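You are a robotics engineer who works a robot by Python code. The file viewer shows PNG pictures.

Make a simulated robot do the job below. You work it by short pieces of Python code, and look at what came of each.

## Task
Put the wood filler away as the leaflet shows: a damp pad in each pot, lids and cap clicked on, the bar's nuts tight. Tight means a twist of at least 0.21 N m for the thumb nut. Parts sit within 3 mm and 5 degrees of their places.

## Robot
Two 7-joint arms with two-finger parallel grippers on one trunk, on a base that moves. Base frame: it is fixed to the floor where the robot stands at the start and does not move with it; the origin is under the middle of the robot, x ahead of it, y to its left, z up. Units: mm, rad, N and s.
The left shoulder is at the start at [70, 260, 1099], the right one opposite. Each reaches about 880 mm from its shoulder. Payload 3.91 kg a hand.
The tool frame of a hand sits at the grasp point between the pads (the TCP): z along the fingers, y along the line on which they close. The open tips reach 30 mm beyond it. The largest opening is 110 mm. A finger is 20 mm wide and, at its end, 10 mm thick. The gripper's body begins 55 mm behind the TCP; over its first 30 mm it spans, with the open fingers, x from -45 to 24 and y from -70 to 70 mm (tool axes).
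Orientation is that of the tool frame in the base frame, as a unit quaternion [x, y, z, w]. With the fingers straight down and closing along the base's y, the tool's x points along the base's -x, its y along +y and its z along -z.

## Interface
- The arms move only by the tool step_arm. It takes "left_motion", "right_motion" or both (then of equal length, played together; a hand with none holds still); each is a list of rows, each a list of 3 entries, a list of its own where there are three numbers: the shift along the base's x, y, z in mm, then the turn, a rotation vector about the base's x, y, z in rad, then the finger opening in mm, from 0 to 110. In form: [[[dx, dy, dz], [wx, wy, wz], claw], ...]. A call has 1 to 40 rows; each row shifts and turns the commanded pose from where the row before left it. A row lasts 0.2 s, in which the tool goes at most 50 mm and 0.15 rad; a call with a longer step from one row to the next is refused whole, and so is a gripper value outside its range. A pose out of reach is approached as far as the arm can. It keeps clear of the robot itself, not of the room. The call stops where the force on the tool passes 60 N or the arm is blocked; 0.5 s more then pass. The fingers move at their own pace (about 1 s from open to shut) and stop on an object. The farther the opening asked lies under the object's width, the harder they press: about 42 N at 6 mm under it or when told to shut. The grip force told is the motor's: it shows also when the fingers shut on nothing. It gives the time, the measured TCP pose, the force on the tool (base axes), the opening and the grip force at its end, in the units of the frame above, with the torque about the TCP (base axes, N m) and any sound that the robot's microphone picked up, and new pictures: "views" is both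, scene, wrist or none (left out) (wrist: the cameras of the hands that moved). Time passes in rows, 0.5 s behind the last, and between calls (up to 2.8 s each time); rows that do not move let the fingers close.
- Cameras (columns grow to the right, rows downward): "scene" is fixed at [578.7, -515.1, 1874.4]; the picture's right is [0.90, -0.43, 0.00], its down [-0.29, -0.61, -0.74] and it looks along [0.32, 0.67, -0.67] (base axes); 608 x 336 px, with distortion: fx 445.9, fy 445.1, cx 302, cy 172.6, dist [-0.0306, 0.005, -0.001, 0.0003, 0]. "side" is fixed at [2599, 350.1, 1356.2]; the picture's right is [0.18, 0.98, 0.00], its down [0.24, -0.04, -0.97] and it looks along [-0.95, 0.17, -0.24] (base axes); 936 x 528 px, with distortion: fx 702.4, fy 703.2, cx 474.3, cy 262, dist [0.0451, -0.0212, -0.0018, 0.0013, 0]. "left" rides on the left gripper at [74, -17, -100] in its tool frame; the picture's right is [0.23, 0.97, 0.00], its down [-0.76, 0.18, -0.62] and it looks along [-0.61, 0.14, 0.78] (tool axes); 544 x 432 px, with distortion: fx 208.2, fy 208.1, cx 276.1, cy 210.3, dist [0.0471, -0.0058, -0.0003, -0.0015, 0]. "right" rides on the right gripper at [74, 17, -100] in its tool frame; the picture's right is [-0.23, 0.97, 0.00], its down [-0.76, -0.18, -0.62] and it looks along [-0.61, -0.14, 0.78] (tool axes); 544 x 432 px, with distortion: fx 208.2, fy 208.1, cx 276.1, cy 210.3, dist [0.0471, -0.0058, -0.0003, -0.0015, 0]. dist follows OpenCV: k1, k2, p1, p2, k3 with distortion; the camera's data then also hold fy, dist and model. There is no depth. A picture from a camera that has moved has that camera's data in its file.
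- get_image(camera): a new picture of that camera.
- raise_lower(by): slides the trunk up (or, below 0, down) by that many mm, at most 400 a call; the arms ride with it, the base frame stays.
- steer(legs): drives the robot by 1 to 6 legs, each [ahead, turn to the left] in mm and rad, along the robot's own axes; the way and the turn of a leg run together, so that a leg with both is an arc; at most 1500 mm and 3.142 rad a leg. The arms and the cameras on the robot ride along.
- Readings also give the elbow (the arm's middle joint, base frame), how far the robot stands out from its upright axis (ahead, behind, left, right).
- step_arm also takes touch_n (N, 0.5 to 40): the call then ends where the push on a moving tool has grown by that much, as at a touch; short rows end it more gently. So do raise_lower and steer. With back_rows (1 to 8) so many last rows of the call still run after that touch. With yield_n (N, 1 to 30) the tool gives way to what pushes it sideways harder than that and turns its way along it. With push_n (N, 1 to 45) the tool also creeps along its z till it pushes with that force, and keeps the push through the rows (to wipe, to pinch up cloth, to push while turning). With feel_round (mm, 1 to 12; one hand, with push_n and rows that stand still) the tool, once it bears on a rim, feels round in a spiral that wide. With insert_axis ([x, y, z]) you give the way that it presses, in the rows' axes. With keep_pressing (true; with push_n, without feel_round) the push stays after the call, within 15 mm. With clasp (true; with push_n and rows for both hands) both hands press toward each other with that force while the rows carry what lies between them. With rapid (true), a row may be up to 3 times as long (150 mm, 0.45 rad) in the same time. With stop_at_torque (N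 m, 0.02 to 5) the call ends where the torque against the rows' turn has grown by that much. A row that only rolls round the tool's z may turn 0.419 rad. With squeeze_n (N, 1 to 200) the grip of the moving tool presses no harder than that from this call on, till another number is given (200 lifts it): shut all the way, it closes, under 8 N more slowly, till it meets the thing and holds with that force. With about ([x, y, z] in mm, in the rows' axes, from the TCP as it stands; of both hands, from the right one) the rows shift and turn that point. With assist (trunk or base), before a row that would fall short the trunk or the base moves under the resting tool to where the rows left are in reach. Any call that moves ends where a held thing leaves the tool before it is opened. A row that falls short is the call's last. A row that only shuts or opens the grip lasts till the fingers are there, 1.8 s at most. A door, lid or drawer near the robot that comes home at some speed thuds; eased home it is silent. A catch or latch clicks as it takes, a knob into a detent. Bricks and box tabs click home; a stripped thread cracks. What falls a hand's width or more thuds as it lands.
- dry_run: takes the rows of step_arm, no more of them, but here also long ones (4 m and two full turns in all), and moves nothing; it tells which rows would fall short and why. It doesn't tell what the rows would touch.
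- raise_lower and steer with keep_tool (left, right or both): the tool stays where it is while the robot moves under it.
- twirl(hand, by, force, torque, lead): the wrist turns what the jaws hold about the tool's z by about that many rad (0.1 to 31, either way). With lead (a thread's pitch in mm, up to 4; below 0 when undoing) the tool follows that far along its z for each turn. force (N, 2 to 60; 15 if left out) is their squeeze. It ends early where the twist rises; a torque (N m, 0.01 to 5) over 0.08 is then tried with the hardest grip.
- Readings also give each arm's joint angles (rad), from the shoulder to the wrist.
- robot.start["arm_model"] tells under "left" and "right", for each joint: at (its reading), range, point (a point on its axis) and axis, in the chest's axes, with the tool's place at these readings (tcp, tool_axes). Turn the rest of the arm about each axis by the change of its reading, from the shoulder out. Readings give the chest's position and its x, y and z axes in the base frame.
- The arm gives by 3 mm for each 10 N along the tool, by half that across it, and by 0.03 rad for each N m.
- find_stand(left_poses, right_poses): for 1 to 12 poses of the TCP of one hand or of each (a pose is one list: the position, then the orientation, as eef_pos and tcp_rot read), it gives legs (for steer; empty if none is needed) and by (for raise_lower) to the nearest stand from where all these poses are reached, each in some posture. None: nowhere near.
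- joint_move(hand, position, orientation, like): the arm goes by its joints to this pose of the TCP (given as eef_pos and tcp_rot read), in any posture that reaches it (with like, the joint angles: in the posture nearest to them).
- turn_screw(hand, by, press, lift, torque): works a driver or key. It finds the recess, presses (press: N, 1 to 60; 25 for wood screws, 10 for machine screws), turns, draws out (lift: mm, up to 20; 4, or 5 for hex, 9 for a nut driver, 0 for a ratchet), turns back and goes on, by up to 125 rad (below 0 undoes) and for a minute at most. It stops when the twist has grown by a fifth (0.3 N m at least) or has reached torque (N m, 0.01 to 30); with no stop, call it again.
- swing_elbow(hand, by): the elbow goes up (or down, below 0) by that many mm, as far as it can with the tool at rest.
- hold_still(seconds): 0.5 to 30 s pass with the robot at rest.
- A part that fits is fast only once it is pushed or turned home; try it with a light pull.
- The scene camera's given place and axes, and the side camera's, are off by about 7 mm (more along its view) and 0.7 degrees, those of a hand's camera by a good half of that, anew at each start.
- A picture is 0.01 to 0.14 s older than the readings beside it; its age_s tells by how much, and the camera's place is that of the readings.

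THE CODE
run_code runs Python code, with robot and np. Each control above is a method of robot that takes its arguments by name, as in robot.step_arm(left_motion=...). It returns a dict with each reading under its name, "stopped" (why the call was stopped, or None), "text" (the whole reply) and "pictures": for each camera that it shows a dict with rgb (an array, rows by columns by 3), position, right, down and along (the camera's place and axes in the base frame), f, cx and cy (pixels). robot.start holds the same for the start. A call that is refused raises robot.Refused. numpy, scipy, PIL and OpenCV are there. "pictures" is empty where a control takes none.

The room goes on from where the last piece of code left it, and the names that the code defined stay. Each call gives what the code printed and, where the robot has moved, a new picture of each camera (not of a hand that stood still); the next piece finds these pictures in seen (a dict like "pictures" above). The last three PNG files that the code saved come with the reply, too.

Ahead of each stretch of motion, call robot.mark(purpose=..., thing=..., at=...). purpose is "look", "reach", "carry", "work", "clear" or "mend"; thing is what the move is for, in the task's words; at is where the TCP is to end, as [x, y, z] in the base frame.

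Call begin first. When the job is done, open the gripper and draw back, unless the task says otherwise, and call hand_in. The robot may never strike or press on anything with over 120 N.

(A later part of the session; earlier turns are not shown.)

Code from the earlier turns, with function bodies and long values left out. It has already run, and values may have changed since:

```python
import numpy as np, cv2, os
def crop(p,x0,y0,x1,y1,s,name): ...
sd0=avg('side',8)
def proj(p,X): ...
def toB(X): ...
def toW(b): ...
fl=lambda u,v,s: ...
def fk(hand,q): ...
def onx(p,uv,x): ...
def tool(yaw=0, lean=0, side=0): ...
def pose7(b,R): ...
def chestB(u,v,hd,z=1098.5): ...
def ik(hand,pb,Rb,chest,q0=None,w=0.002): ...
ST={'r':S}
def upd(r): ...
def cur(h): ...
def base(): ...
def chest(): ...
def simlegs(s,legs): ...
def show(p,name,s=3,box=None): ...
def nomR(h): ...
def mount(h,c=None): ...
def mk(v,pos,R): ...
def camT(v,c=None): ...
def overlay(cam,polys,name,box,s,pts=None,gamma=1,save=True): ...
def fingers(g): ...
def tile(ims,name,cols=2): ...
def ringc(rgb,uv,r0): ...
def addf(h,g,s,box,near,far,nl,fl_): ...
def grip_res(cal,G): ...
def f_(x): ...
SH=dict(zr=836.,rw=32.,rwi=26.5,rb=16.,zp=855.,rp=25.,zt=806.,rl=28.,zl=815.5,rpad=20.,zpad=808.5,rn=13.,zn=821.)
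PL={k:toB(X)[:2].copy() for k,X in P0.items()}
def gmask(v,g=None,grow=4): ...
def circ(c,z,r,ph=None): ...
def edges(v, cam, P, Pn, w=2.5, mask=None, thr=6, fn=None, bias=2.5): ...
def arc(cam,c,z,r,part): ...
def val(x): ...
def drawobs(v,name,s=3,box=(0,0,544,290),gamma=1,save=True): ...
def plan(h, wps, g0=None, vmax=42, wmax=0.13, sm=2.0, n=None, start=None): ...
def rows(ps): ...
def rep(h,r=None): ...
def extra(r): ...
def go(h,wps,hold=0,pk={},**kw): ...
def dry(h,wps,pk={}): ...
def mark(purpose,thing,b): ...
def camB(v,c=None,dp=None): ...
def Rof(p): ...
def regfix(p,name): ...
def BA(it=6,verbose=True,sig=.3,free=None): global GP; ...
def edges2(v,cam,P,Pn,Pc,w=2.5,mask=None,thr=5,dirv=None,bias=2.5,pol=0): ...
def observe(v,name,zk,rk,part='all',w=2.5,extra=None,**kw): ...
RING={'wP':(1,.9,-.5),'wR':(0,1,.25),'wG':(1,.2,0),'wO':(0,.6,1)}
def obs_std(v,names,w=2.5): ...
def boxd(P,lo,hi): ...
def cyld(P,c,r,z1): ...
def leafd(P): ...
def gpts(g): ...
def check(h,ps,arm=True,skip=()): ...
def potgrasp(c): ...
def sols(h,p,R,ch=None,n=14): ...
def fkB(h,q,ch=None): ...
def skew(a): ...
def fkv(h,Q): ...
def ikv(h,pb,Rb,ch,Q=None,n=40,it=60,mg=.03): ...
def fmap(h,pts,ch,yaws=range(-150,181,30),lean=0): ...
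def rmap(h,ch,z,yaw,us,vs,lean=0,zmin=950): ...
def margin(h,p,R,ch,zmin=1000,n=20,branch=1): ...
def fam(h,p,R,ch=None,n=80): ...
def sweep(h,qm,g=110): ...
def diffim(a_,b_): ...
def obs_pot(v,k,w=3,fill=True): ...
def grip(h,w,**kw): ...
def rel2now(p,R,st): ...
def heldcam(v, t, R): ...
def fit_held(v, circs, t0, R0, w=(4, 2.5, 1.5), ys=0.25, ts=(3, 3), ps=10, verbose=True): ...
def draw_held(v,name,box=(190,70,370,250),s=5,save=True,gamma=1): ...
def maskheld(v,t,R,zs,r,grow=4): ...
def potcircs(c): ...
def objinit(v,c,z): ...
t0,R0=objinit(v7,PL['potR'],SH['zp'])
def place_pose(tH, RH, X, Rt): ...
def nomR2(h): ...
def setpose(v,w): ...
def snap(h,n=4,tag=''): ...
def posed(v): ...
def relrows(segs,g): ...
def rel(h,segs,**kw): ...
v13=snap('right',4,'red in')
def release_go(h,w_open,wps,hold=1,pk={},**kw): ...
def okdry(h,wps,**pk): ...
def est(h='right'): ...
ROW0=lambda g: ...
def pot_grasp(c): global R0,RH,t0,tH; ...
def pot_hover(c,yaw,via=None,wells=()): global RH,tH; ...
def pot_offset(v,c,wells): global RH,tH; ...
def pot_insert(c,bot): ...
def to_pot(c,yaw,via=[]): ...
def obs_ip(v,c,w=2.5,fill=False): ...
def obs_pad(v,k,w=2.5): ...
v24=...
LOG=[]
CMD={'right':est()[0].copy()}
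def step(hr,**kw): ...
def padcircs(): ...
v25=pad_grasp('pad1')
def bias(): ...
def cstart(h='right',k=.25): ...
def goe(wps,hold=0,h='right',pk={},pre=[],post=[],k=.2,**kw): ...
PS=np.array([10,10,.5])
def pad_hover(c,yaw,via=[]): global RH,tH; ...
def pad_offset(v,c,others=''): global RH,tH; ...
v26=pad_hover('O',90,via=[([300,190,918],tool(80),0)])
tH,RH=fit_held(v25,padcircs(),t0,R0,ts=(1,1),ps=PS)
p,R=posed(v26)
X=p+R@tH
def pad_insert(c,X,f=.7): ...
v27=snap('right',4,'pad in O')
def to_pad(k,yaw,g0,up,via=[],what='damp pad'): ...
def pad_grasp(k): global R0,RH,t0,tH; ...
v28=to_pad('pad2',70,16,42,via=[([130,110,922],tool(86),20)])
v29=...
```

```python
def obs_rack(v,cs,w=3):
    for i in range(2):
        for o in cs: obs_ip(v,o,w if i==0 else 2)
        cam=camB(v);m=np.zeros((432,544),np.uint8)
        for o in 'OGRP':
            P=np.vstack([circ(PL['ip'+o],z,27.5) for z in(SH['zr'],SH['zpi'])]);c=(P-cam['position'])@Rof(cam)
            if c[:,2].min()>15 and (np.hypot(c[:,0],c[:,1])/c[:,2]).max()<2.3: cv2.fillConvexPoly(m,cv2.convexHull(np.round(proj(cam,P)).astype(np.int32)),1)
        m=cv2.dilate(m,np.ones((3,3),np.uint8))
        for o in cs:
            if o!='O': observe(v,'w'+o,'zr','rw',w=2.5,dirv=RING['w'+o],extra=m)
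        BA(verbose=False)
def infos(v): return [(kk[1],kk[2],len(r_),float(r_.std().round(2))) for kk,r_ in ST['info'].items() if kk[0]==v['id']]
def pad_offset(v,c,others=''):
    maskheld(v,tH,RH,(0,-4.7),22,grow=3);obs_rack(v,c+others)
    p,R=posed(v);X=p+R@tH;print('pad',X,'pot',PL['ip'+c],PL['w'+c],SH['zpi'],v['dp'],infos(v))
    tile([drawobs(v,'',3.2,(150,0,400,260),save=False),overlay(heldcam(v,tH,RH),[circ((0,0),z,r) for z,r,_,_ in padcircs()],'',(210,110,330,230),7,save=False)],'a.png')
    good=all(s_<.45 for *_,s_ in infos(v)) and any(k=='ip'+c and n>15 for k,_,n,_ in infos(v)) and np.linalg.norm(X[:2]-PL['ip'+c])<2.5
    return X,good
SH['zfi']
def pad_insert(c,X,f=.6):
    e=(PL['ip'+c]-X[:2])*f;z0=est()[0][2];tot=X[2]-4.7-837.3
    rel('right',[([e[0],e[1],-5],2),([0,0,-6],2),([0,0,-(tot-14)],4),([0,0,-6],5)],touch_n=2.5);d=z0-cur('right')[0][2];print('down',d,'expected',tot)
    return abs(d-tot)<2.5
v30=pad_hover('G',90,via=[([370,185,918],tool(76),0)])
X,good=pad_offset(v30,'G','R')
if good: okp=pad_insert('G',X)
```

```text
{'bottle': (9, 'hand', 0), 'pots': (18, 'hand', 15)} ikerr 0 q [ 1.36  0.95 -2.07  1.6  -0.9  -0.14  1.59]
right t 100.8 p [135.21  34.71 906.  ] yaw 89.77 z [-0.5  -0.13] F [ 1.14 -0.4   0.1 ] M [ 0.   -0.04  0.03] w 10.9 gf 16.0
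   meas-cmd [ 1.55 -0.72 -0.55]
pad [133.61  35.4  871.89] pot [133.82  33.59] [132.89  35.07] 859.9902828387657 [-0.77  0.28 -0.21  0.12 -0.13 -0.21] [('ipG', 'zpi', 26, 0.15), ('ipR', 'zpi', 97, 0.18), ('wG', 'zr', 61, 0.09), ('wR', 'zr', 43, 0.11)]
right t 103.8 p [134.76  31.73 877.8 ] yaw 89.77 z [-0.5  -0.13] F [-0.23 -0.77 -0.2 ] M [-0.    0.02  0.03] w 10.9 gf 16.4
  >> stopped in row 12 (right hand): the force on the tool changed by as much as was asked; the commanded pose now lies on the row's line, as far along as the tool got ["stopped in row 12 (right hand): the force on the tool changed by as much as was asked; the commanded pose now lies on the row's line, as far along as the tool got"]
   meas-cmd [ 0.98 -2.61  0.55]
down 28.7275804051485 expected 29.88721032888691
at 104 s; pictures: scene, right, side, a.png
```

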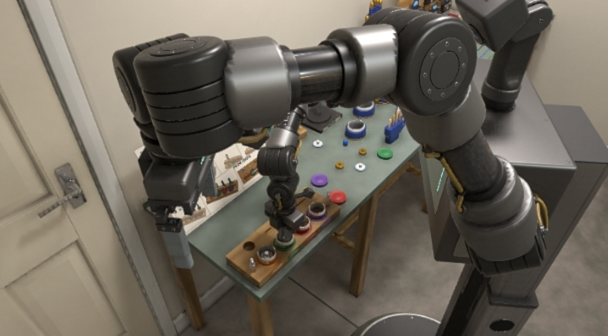

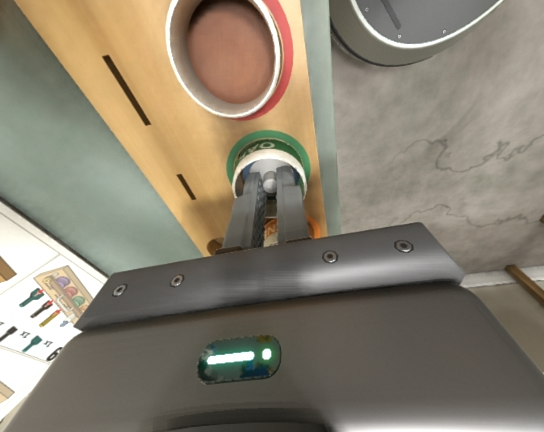

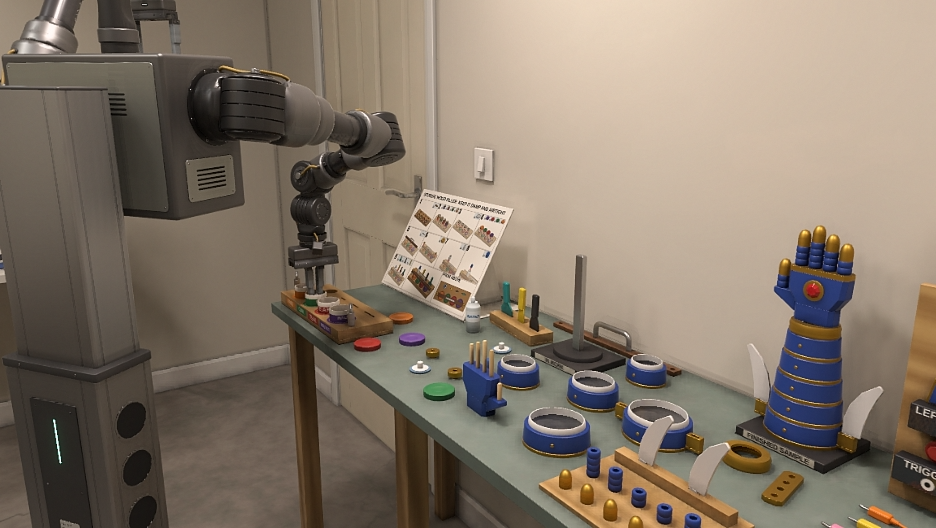

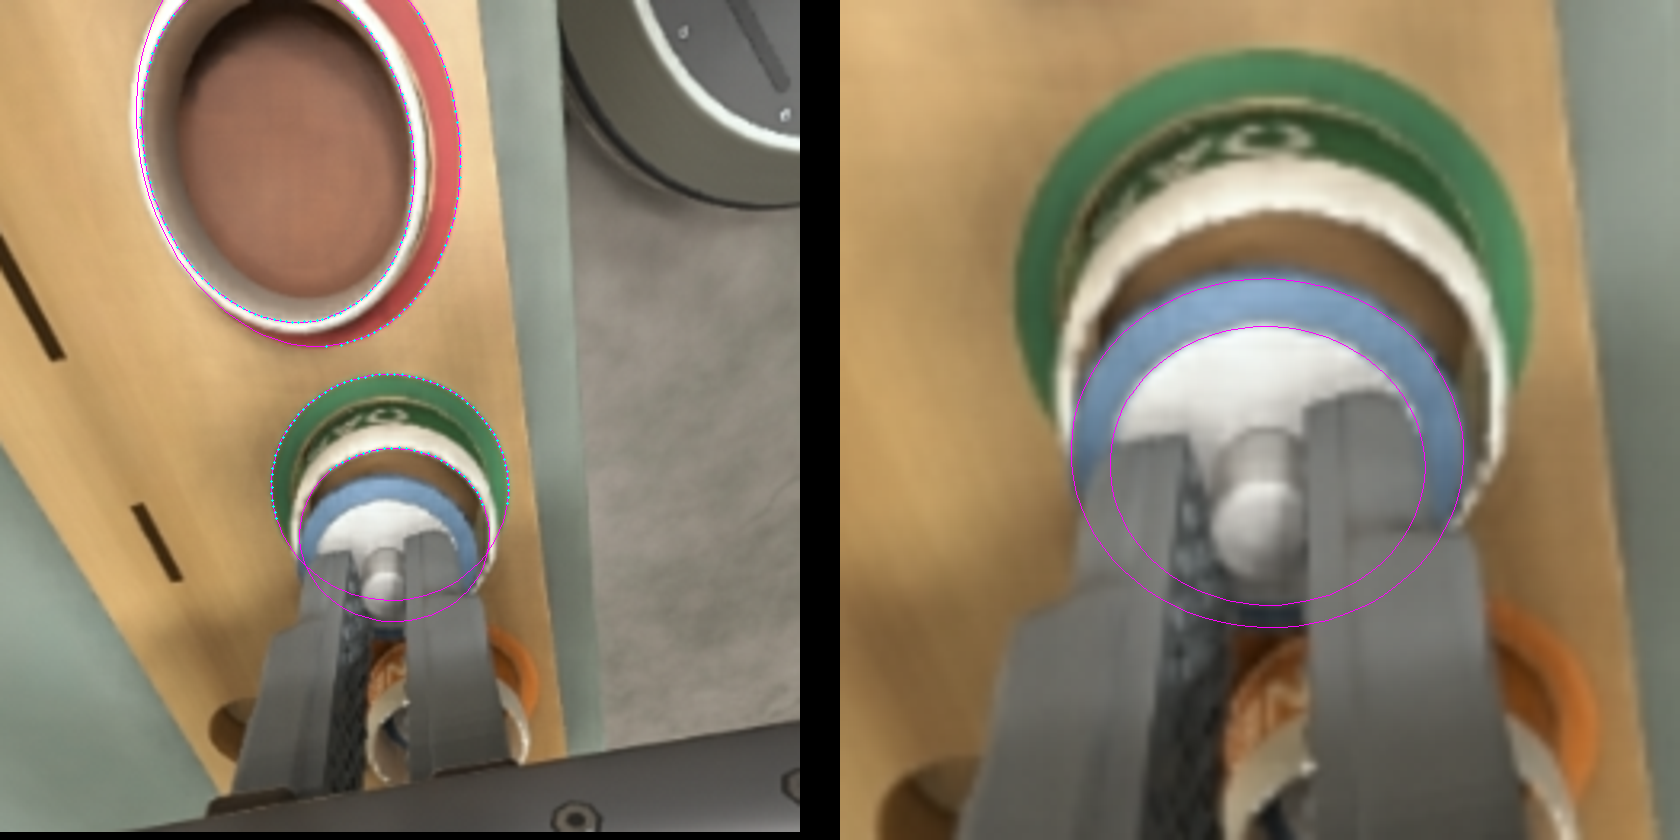

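```python
v31=snap('right',4,'pad in G');obs_rack(v31,'GR',3.5)
p,R=posed(v31);X=p+R@tH;print('pad',X,'pot',PL['ipG'],'well',PL['wG'],v31['dp'],infos(v31))
for c in 'OGR': print(c,PL['ip'+c]-PL['w'+c])
obs_rack(v27,'OG',3.5);obs_std(v27,['wB'],2.5);obs_std(v26,['wB'],2.5);BA(verbose=False);print('O pad',posed(v27)[0]+posed(v27)[1]@[-.56,.07,35],PL['ipO'],PL['wO'])
tile([drawobs(v31,'',6,(190,100,350,240),save=False),overlay(heldcam(v31,tH,RH),[circ((0,0),z,r) for z,r,_,_ in padcircs()],'',(210,110,330,230),7,save=False)],'a.png')
```

```text
pad [133.93  32.73 842.77] pot [133.89  33.64] well [132.92  35.05] [-0.25  0.19 -0.37  0.16 -0.1   0.41] [('ipG', 'zpi', 25, 0.12), ('ipR', 'zpi', 74, 0.14), ('wG', 'zr', 65, 0.1), ('wR', 'zr', 38, 0.11)]
O [1.13 0.03]
G [ 0.98 -1.42]
R [1.19 0.41]
O pad [ 58.37  34.89 842.86] [59.1  34.51] [58.09 34.47]
at 104 s; pictures: a.png
```

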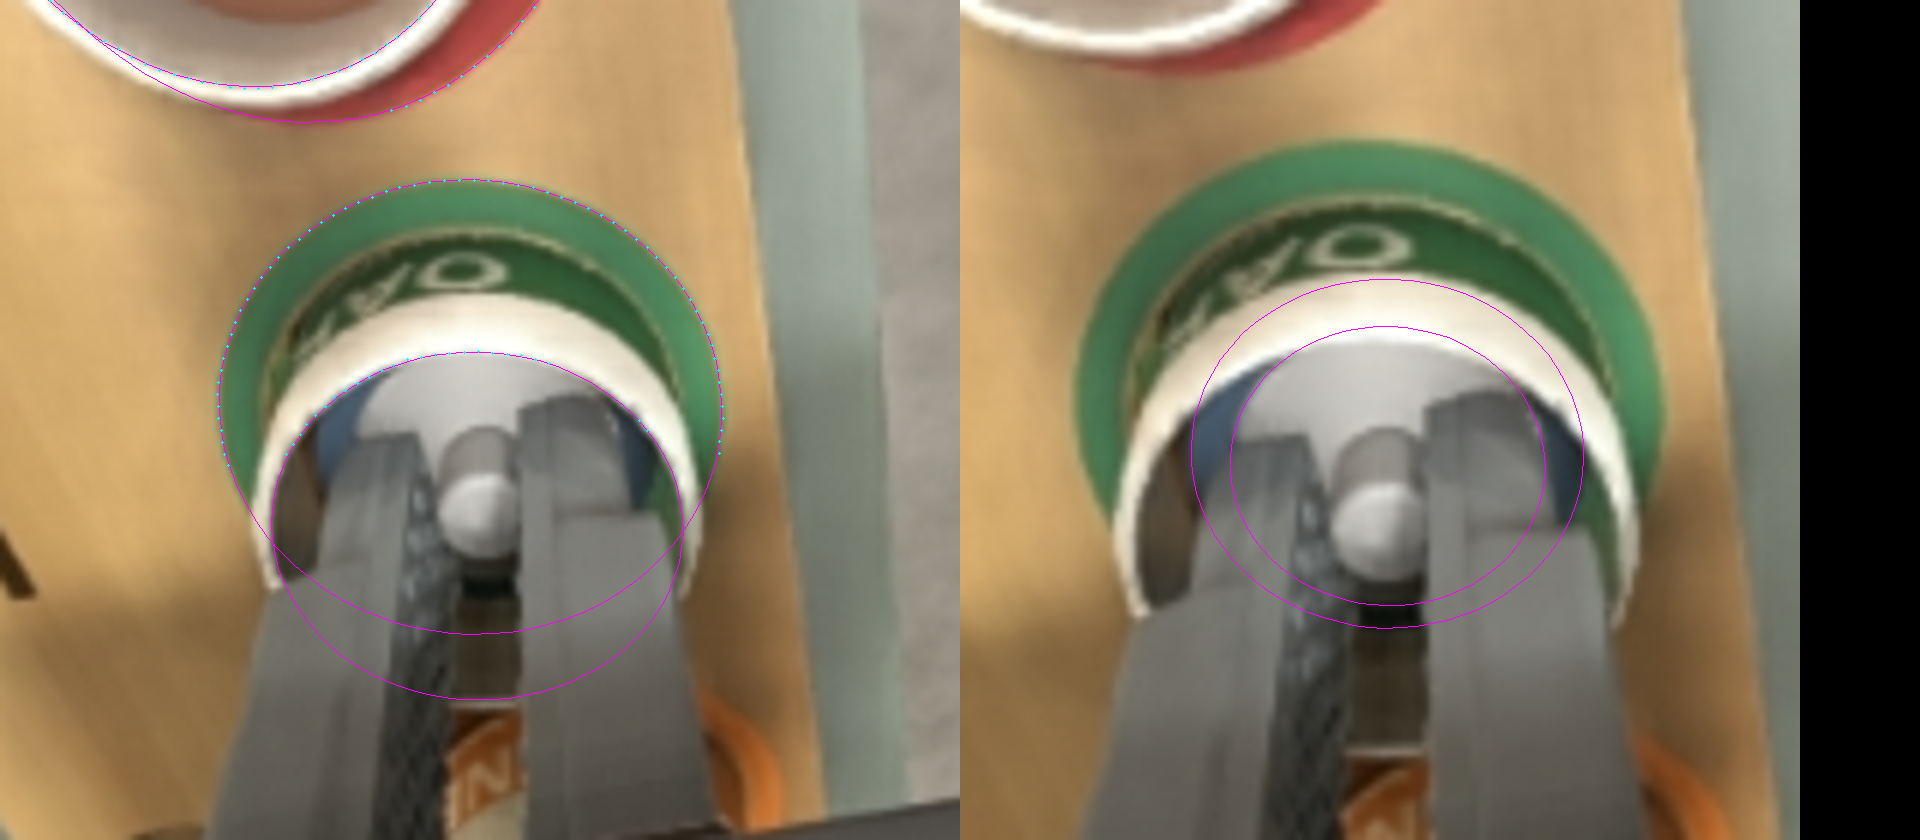

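```python
rel('right',[([-.3,1.4,0],1)])
v32=to_pad('pad3',55,16,42,via=[([210,80,922],tool(85),20)])
if v32 is not None and v32['ok']: v33=pad_grasp('pad3')
```

```text
right t 104.3 p [133.81  33.79 877.9 ] yaw 89.65 z [-0.47 -0.02] F [0.26 0.1  1.1 ] M [ 0.01 -0.02 -0.02] w 10.9 gf 16.0
   meas-cmd [ 0.33 -1.95  0.65]
{'knives': (38, 'hand', 18), 'bottle': (42, 'hand', 12), 'studs': (66, 'hand', 8)} ikerr 0.0 q [ 1.41  1.19 -2.09  1.42 -0.9   0.04  1.47]
elbow [ 697.42  127.81 1277.01] j5 [ 583.2   273.45 1133.54] j6 [ 585.02  275.49 1056.02] reach 547.6751580284725
right t 104.8 p [133.58  34.01 877.8 ] yaw 89.65 z [-0.36 -0.04] F [-0.01  0.22  0.1 ] M [0.   0.01 0.05] w 16.0 gf 0.0
   meas-cmd [ 0.1  -1.73  0.55]
right t 108.8 p [584.99 276.14 865.8 ] yaw 55.10 z [ 0.24 -0.27] F [-0.7  -0.34  0.  ] M [ 0.01  0.01 -0.02] w 29.8 gf 0.2
   meas-cmd [ 0.19 -1.21  0.38]
pad3 [585.01 275.52] [584.97 275.47] [ 0.07  0.08  0.02 -0.01 -0.06  0.  ] 804.9829249755921 [('zpad', 51, np.float64(0.11)), ('zpo', 57, np.float64(0.12))]
right t 111.2 p [586.36 278.48 839.6 ] yaw 55.10 z [0. 0.] F [ 0.26 -0.88  0.  ] M [-0.01 -0.08 -0.02] w 10.8 gf 15.3
   meas-cmd [1.32 1.62 1.93]
held t [ 0.84 -0.03 34.5 ] up [ 0.  0. -1.] dx [ 0.14 -2.12 -0.19  0.1   0.09] +- [0.18 0.09 0.42 0.61 0.53] rms 0.26
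expected [ 0.69  2.08 34.69]
at 111 s; pictures: scene, right, side, b.png, c.png
```

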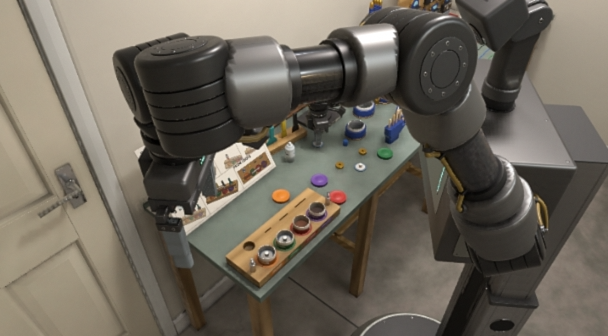

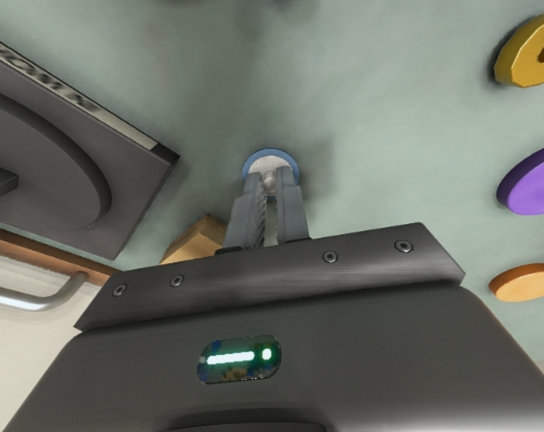

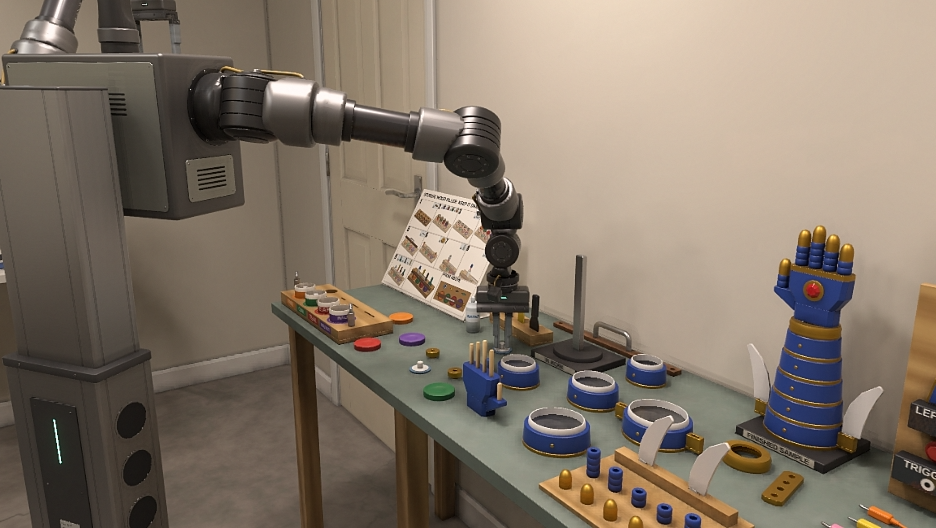

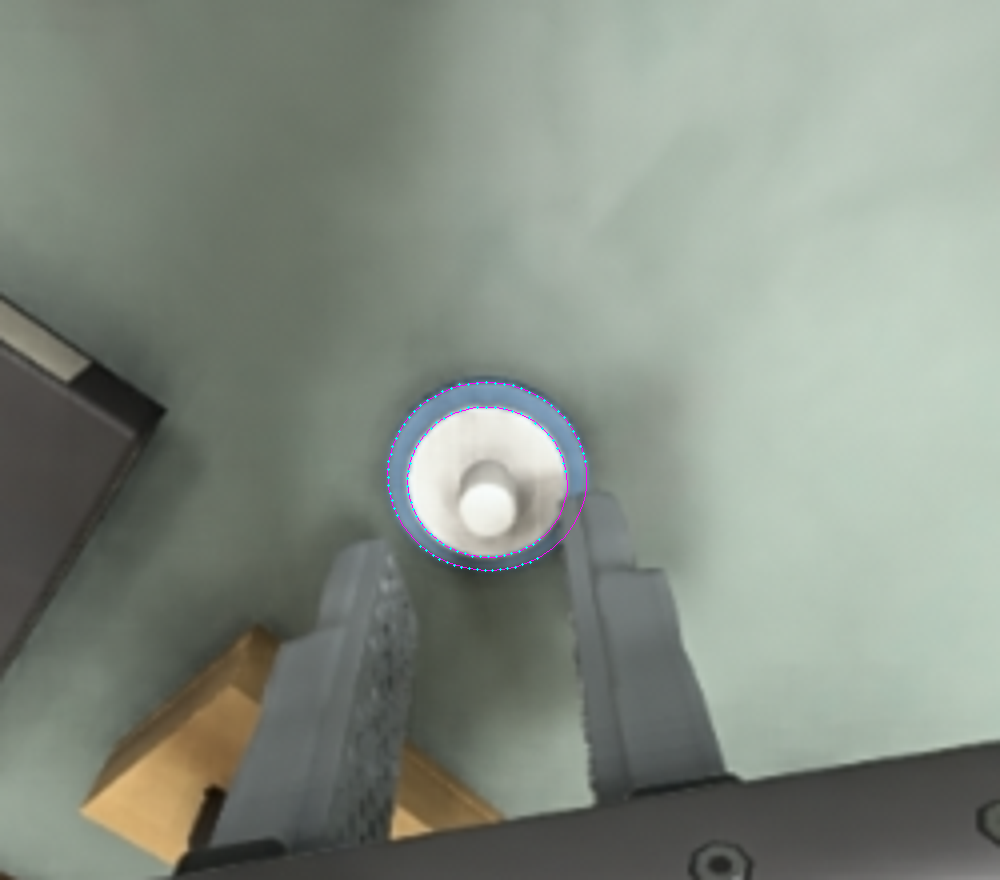

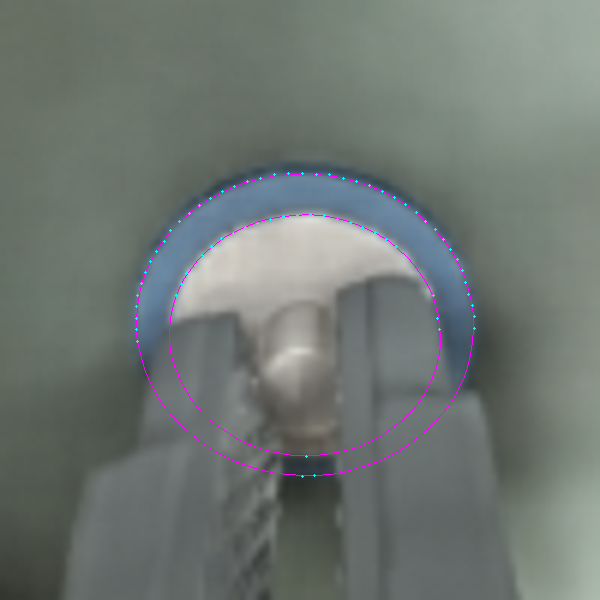

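```python
def corr(target,X,rho=.4):
    drift=(1-rho)*(CMD['right']+bias()-est()[0])[:2];return np.array(target)[:2]-(X[:2]+drift)
def pad_insert(c,X):
    e=corr((PL['ip'+c]*2+PL['w'+c])/3,X);z0=est()[0][2];tot=X[2]-4.7-838;print('corr',e)
    rel('right',[([e[0],e[1],-5],2),([0,0,-6],2),([0,0,-(tot-14)],4),([0,0,-6],5)],touch_n=2.5);d=z0-cur('right')[0][2];print('down',d,'expected',tot)
    v=snap('right',3,'pad in '+c);obs_rack(v,c,3.5);p,R=posed(v);X=p+R@tH;print('pad',X,'pot',PL['ip'+c],'well',PL['w'+c],infos(v))
    return abs(d-tot)<2.2 and np.linalg.norm(X[:2]-PL['ip'+c])<1.8 and np.linalg.norm(X[:2]-PL['w'+c])<2.2
v34=pad_hover('R',90,via=[([500,205,920],tool(66),0),([300,100,925],tool(84),0)])
X,good=pad_offset(v34,'R','P')
okp=good and pad_insert('R',X)
if okp:
    v35=to_pad('pad4',62,16,42,via=[([270,75,926],tool(86),20),([380,80,926],tool(80),26)])
    if v35 is not None and v35['ok']: v36=pad_grasp('pad4')
```

```text
{'knives': (34, 'hand', 1), 'studs': (53, 'hand', 11), 'pots': (17, 'hand', 17)} ikerr 0 q [ 1.31  1.16 -2.05  1.35 -0.84  0.04  1.45]
right t 115.0 p [208.68  35.49 905.9 ] yaw 89.90 z [-0.25 -0.06] F [-0.17 -0.14  0.3 ] M [-0.   -0.03  0.  ] w 10.8 gf 15.9
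   meas-cmd [ 0.82 -1.29 -0.29]
pad [209.45  35.46 871.41] pot [209.12  35.66] [207.87  35.24] 859.8682457561243 [ 0.09  0.19 -0.36 -0.13 -0.06 -0.13] [('ipR', 'zpi', 15, 0.13), ('ipP', 'zpi', 100, 0.13), ('wR', 'zr', 62, 0.1), ('wP', 'zr', 36, 0.09)]
at 115 s; pictures: scene, right, side, a.png
```

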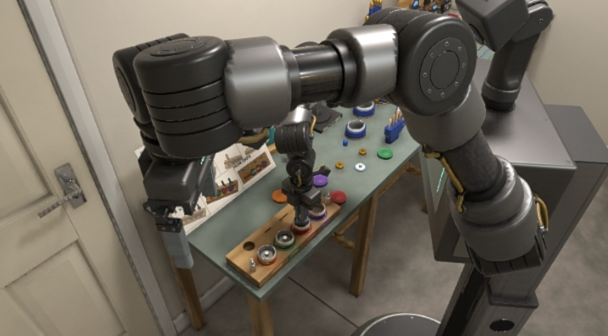

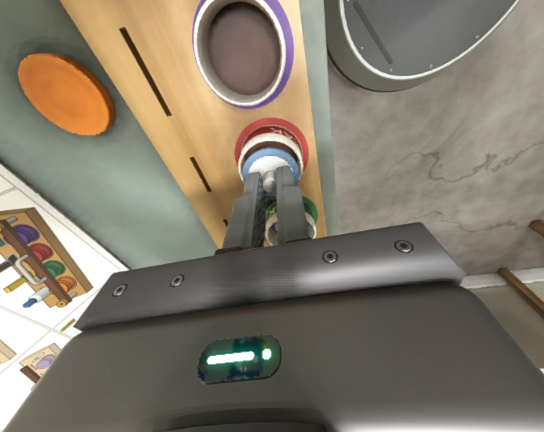

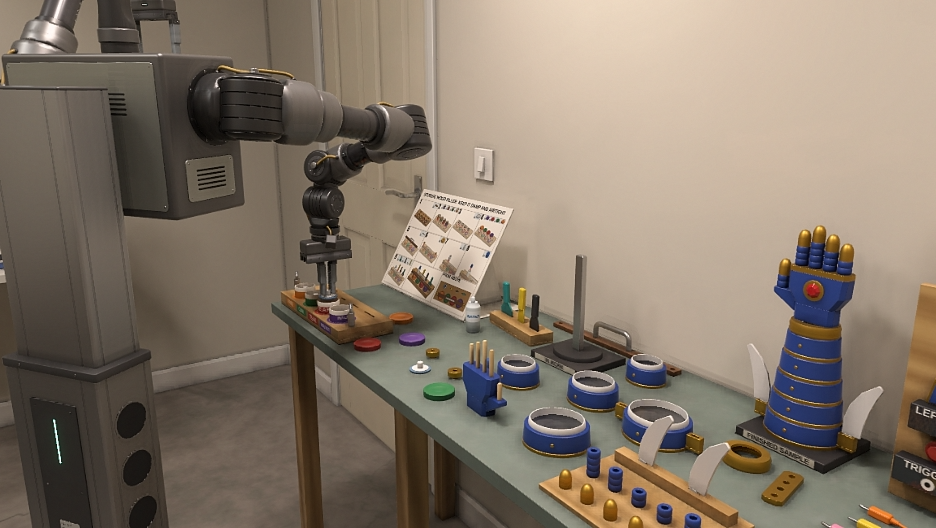

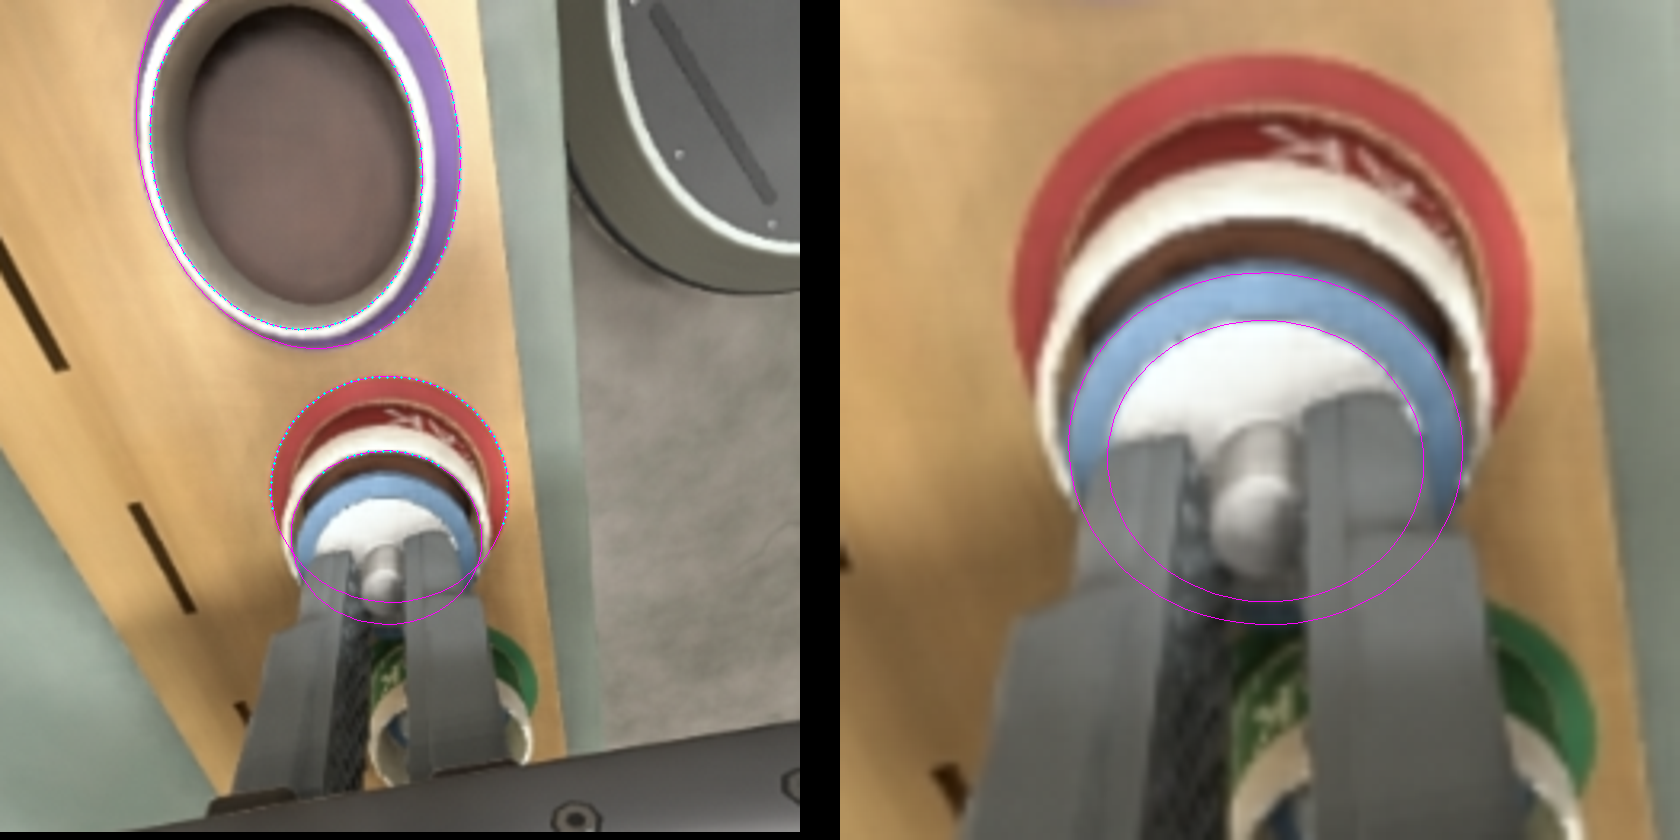

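```python
okp=pad_insert('R',X)
if okp:
    v35=to_pad('pad4',62,16,42,via=[([270,75,926],tool(86),20),([380,80,926],tool(80),26)])
    if v35 is not None and v35['ok']: v36=pad_grasp('pad4')
```

```text
corr [-0.49  0.15]
right t 118.3 p [207.69  36.48 876.7 ] yaw 89.90 z [-0.27 -0.18] F [-0.39 -0.38  0.5 ] M [-0.01  0.01 -0.02] w 10.8 gf 15.8
  >> stopped in row 13 (right hand): the force on the tool changed by as much as was asked; the commanded pose now lies on the row's line, as far along as the tool got ["stopped in row 13 (right hand): the force on the tool changed by as much as was asked; the commanded pose now lies on the row's line, as far along as the tool got"]
   meas-cmd [ 0.32 -0.46  0.58]
down 29.20875102094726 expected 28.70819021973182
pad [207.91  36.86 842.56] pot [209.13  35.7 ] well [207.87  35.27] [('ipR', 'zpi', 35, 0.12), ('wR', 'zr', 65, 0.12)]
{'hand': (63, 'hand', 15), 'studs': (17, 'hand', 6)} ikerr 0.0 q [ 1.32  1.41 -2.16  2.14 -0.84 -0.45  1.66]
elbow [ 767.99   76.46 1278.66] j5 [ 593.13  106.75 1125.86] j6 [ 580.24   75.64 1055.98] reach 384.59635169461484
right t 118.8 p [207.59  36.74 876.5 ] yaw 89.90 z [-0.27 -0.18] F [ 0.21  0.23 -0.9 ] M [-0.01  0.    0.02] w 16.0 gf 0.1
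   meas-cmd [ 0.22 -0.2   0.38]
right t 122.3 p [581.65  74.9  865.7 ] yaw 62.33 z [0.26 0.  ] F [-0.21 -0.23 -0.8 ] M [ 0.02 -0.01  0.  ] w 30.0 gf 0.0
   meas-cmd [ 1.88 -1.87  0.26]
pad4 [580.21  75.63] [580.36  75.54] [-0.62  0.52  0.11  0.09  0.15 -0.  ] 804.8595653355278 [('zpad', 50, np.float64(0.13)), ('zpo', 55, np.float64(0.1))]
right t 124.9 p [579.25  75.42 837.5 ] yaw 62.33 z [0.26 0.  ] F [ 0.48 -0.65  1.2 ] M [-0.01 -0.01 -0.02] w 11.0 gf 16.4
   meas-cmd [-0.43 -1.23 -0.24]
held t [ 0.2  -0.03 33.08] up [ 0.01 -0.   -1.  ] dx [-0.53  0.3   0.07  0.01  0.65] +- [0.19 0.09 0.42 0.61 0.99] rms 0.32
expected [ 0.72 -0.33 33.01]
at 125 s; pictures: scene, right, side, b.png, c.png
```

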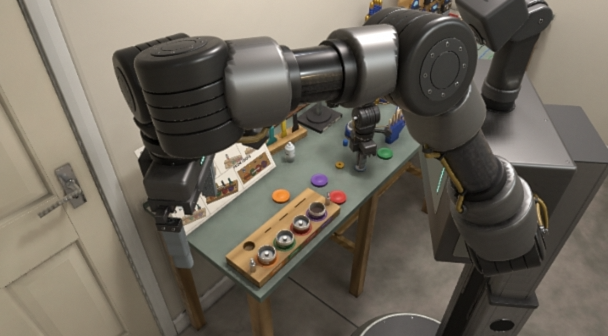

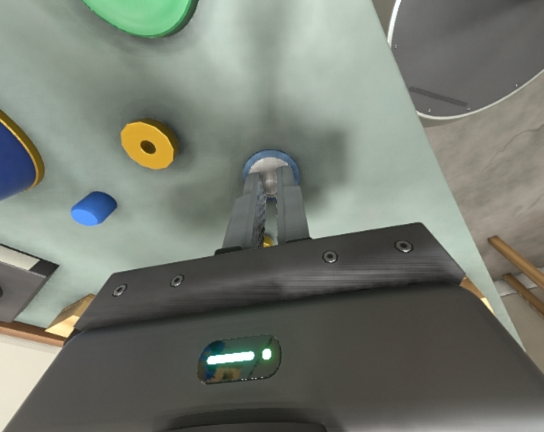

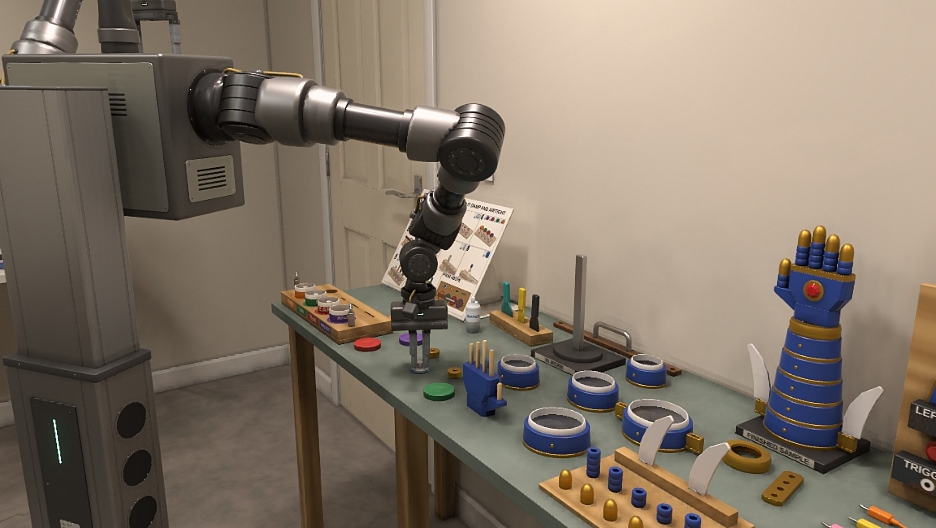

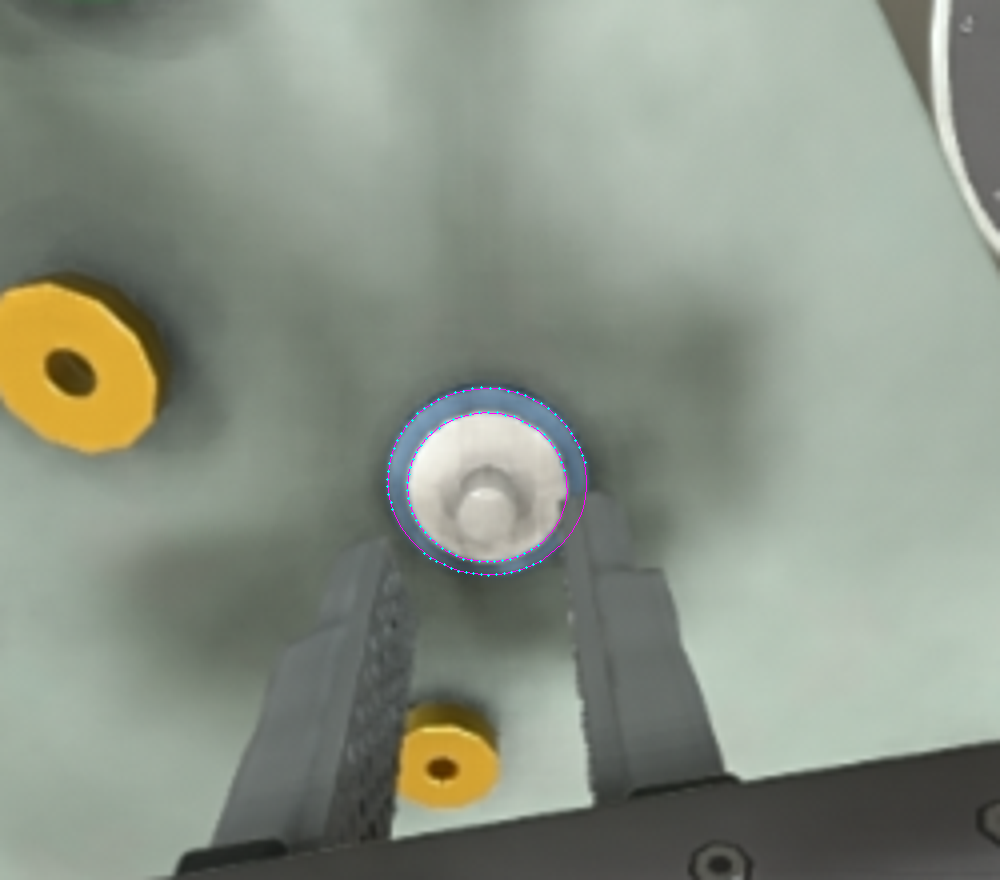

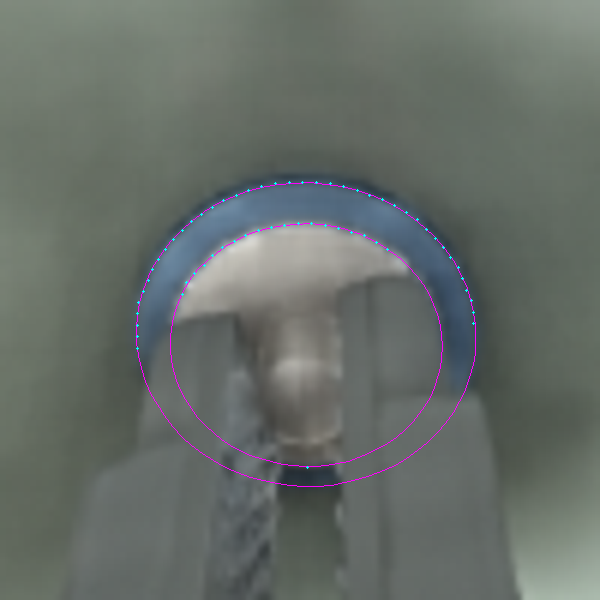

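```python
def pad_offset(v,c,others=''):
    maskheld(v,tH,RH,(0,-4.7),22,grow=2);obs_rack(v,c+others)
    p,R=posed(v);X=p+R@tH;print('pad',X,'pot',PL['ip'+c],PL['w'+c],SH['zpi'],v['dp'],infos(v))
    tile([drawobs(v,'',3.2,(150,0,400,260),save=False),overlay(heldcam(v,tH,RH),[circ((0,0),z,r) for z,r,_,_ in padcircs()],'',(210,110,330,230),7,save=False)],'a.png')
    good=all(s_<.45 for *_,s_ in infos(v)) and any(k=='ip'+c and n>10 for k,_,n,_ in infos(v)) and np.linalg.norm(X[:2]-PL['ip'+c])<2.5
    return X,good
obs_std(v35,['nut1','nut2'],2.5);obs_std(v36,['nut2','lidG'],2.5)
v37=pad_hover('P',92,via=[([480,85,925],tool(72),0),([320,72,934],tool(88),0)])
X,good=pad_offset(v37,'P')
okp=good and pad_insert('P',X);print(okp)
```

```text
{'hand': (61, 'hand', 1), 'studs': (20, 'hand', 10), 'pots': (15, 'hand', 14)} ikerr 0 q [ 1.2   1.36 -2.13  2.07 -0.74 -0.46  1.61]
right t 128.1 p [280.57  33.48 905.4 ] yaw 91.88 z [ 0.7  -0.02] F [-0.33  0.48 -0.3 ] M [-0.   -0.01  0.02] w 11.0 gf 15.9
   meas-cmd [-1.38 -2.42  0.25]
pad [280.6   33.74 872.69] pot [282.95  34.86] [282.89  35.57] 859.7721047540878 [-0.56 -0.41  0.12 -0.23  0.24 -0.  ] [('ipP', 'zpi', 32, 0.1), ('wP', 'zr', 63, 0.11)]
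False
at 128 s; pictures: scene, right, side, a.png
```

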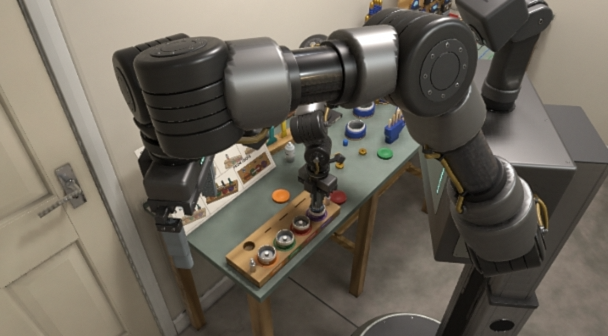

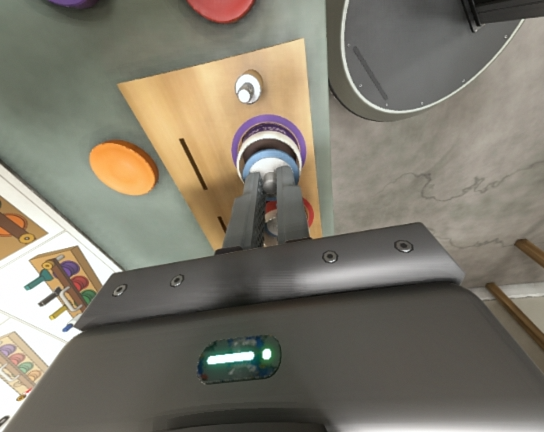

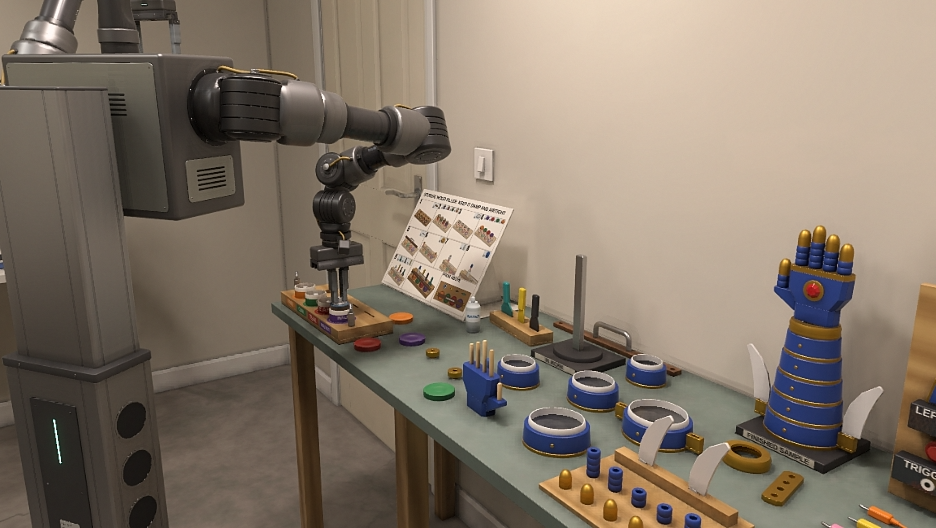

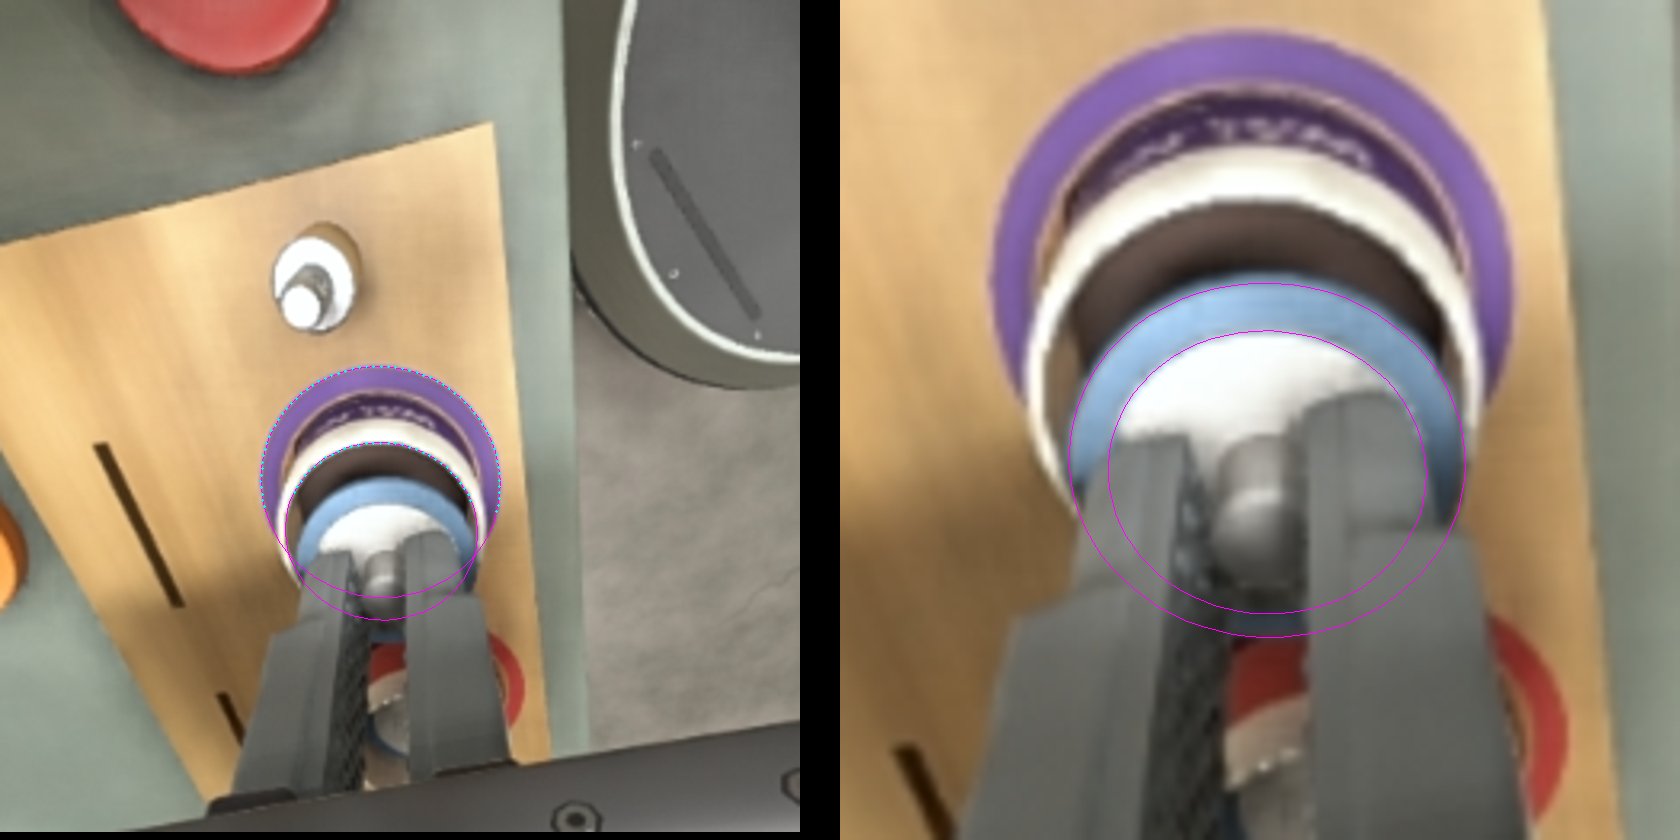

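```python
okp=pad_insert('P',X);print(okp)
obs_std(v29,['lidP'],2.5);obs_std(v28,['lidP'],2.5);obs_std(v25,['lidO'],2.5);obs_std(v37,['lidO','lidR'],2.5);BA(verbose=False);print(SH)
def around(v,X,h,polys,s,gamma=1):
    c=proj(camB(v),X)[0];return overlay(camB(v),polys,'',np.r_[c-h,c+h].astype(int),s,gamma=gamma,save=False)
tile([around(v,np.r_[PL[k],805],h,[circ(PL[k],SH['zl'],SH['rl']),circ(PL[k],SH['zt'],SH['rl'])][:n],800/h/2,.8) for v,k,h,n in((v29,'lidP',65,0),(v29,'lidP',65,2),(v13,'lidO',65,0),(v24,'lidO',45,2))],'a.png')
crop(sd0,345,325,465,410,10,'b.png')
```

```text
corr [0.98 0.74]
right t 131.1 p [280.92  36.71 875.4 ] yaw 91.88 z [0.58 0.  ] F [0.58 0.07 0.4 ] M [ 0.03 -0.   -0.04] w 11.0 gf 16.3
  >> stopped in row 13 (right hand): the force on the tool changed by as much as was asked; the commanded pose now lies on the row's line, as far along as the tool got ["stopped in row 13 (right hand): the force on the tool changed by as much as was asked; the commanded pose now lies on the row's line, as far along as the tool got"]
   meas-cmd [-2.01  0.08  0.41]
down 30.36175709560382 expected 29.987906124758183
pad [282.94  36.18 843.27] pot [282.89  34.88] well [282.81  35.61] [('ipP', 'zpi', 24, 0.17), ('wP', 'zr', 67, 0.11)]
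True
{'zr': 831.795235044425, 'rw': 33.32335117260651, 'rwi': 26.674592532290156, 'rb': 17.905509215954897, 'zp': 849.5716388676075, 'rp': 25.9412057375909, 'zt': 800.0469298160671, 'rl': 29.658885742683538, 'zl': 809.7381012679917, 'rpad': 20.0, 'zpad': 804.828659361633, 'rn': 14.462190638285294, 'zn': 814.8359374616903, 'rpw': 17.045005886963377, 'rpi': 23.73533482213048, 'zlab': 839.3338650256138, 'zlab0': 807.5309770181053, 'zfill': 826.2940259273388, 'zb': 803.0, 'rpo': 21.37230909717181, 'zpo': 803.287900244971, 'rk': 6.0, 'zk': 817.5, 'zpi': 859.7026000764204, 'zfi': 835.6645265506501}
at 131 s; pictures: scene, right, side, a.png, b.png
```

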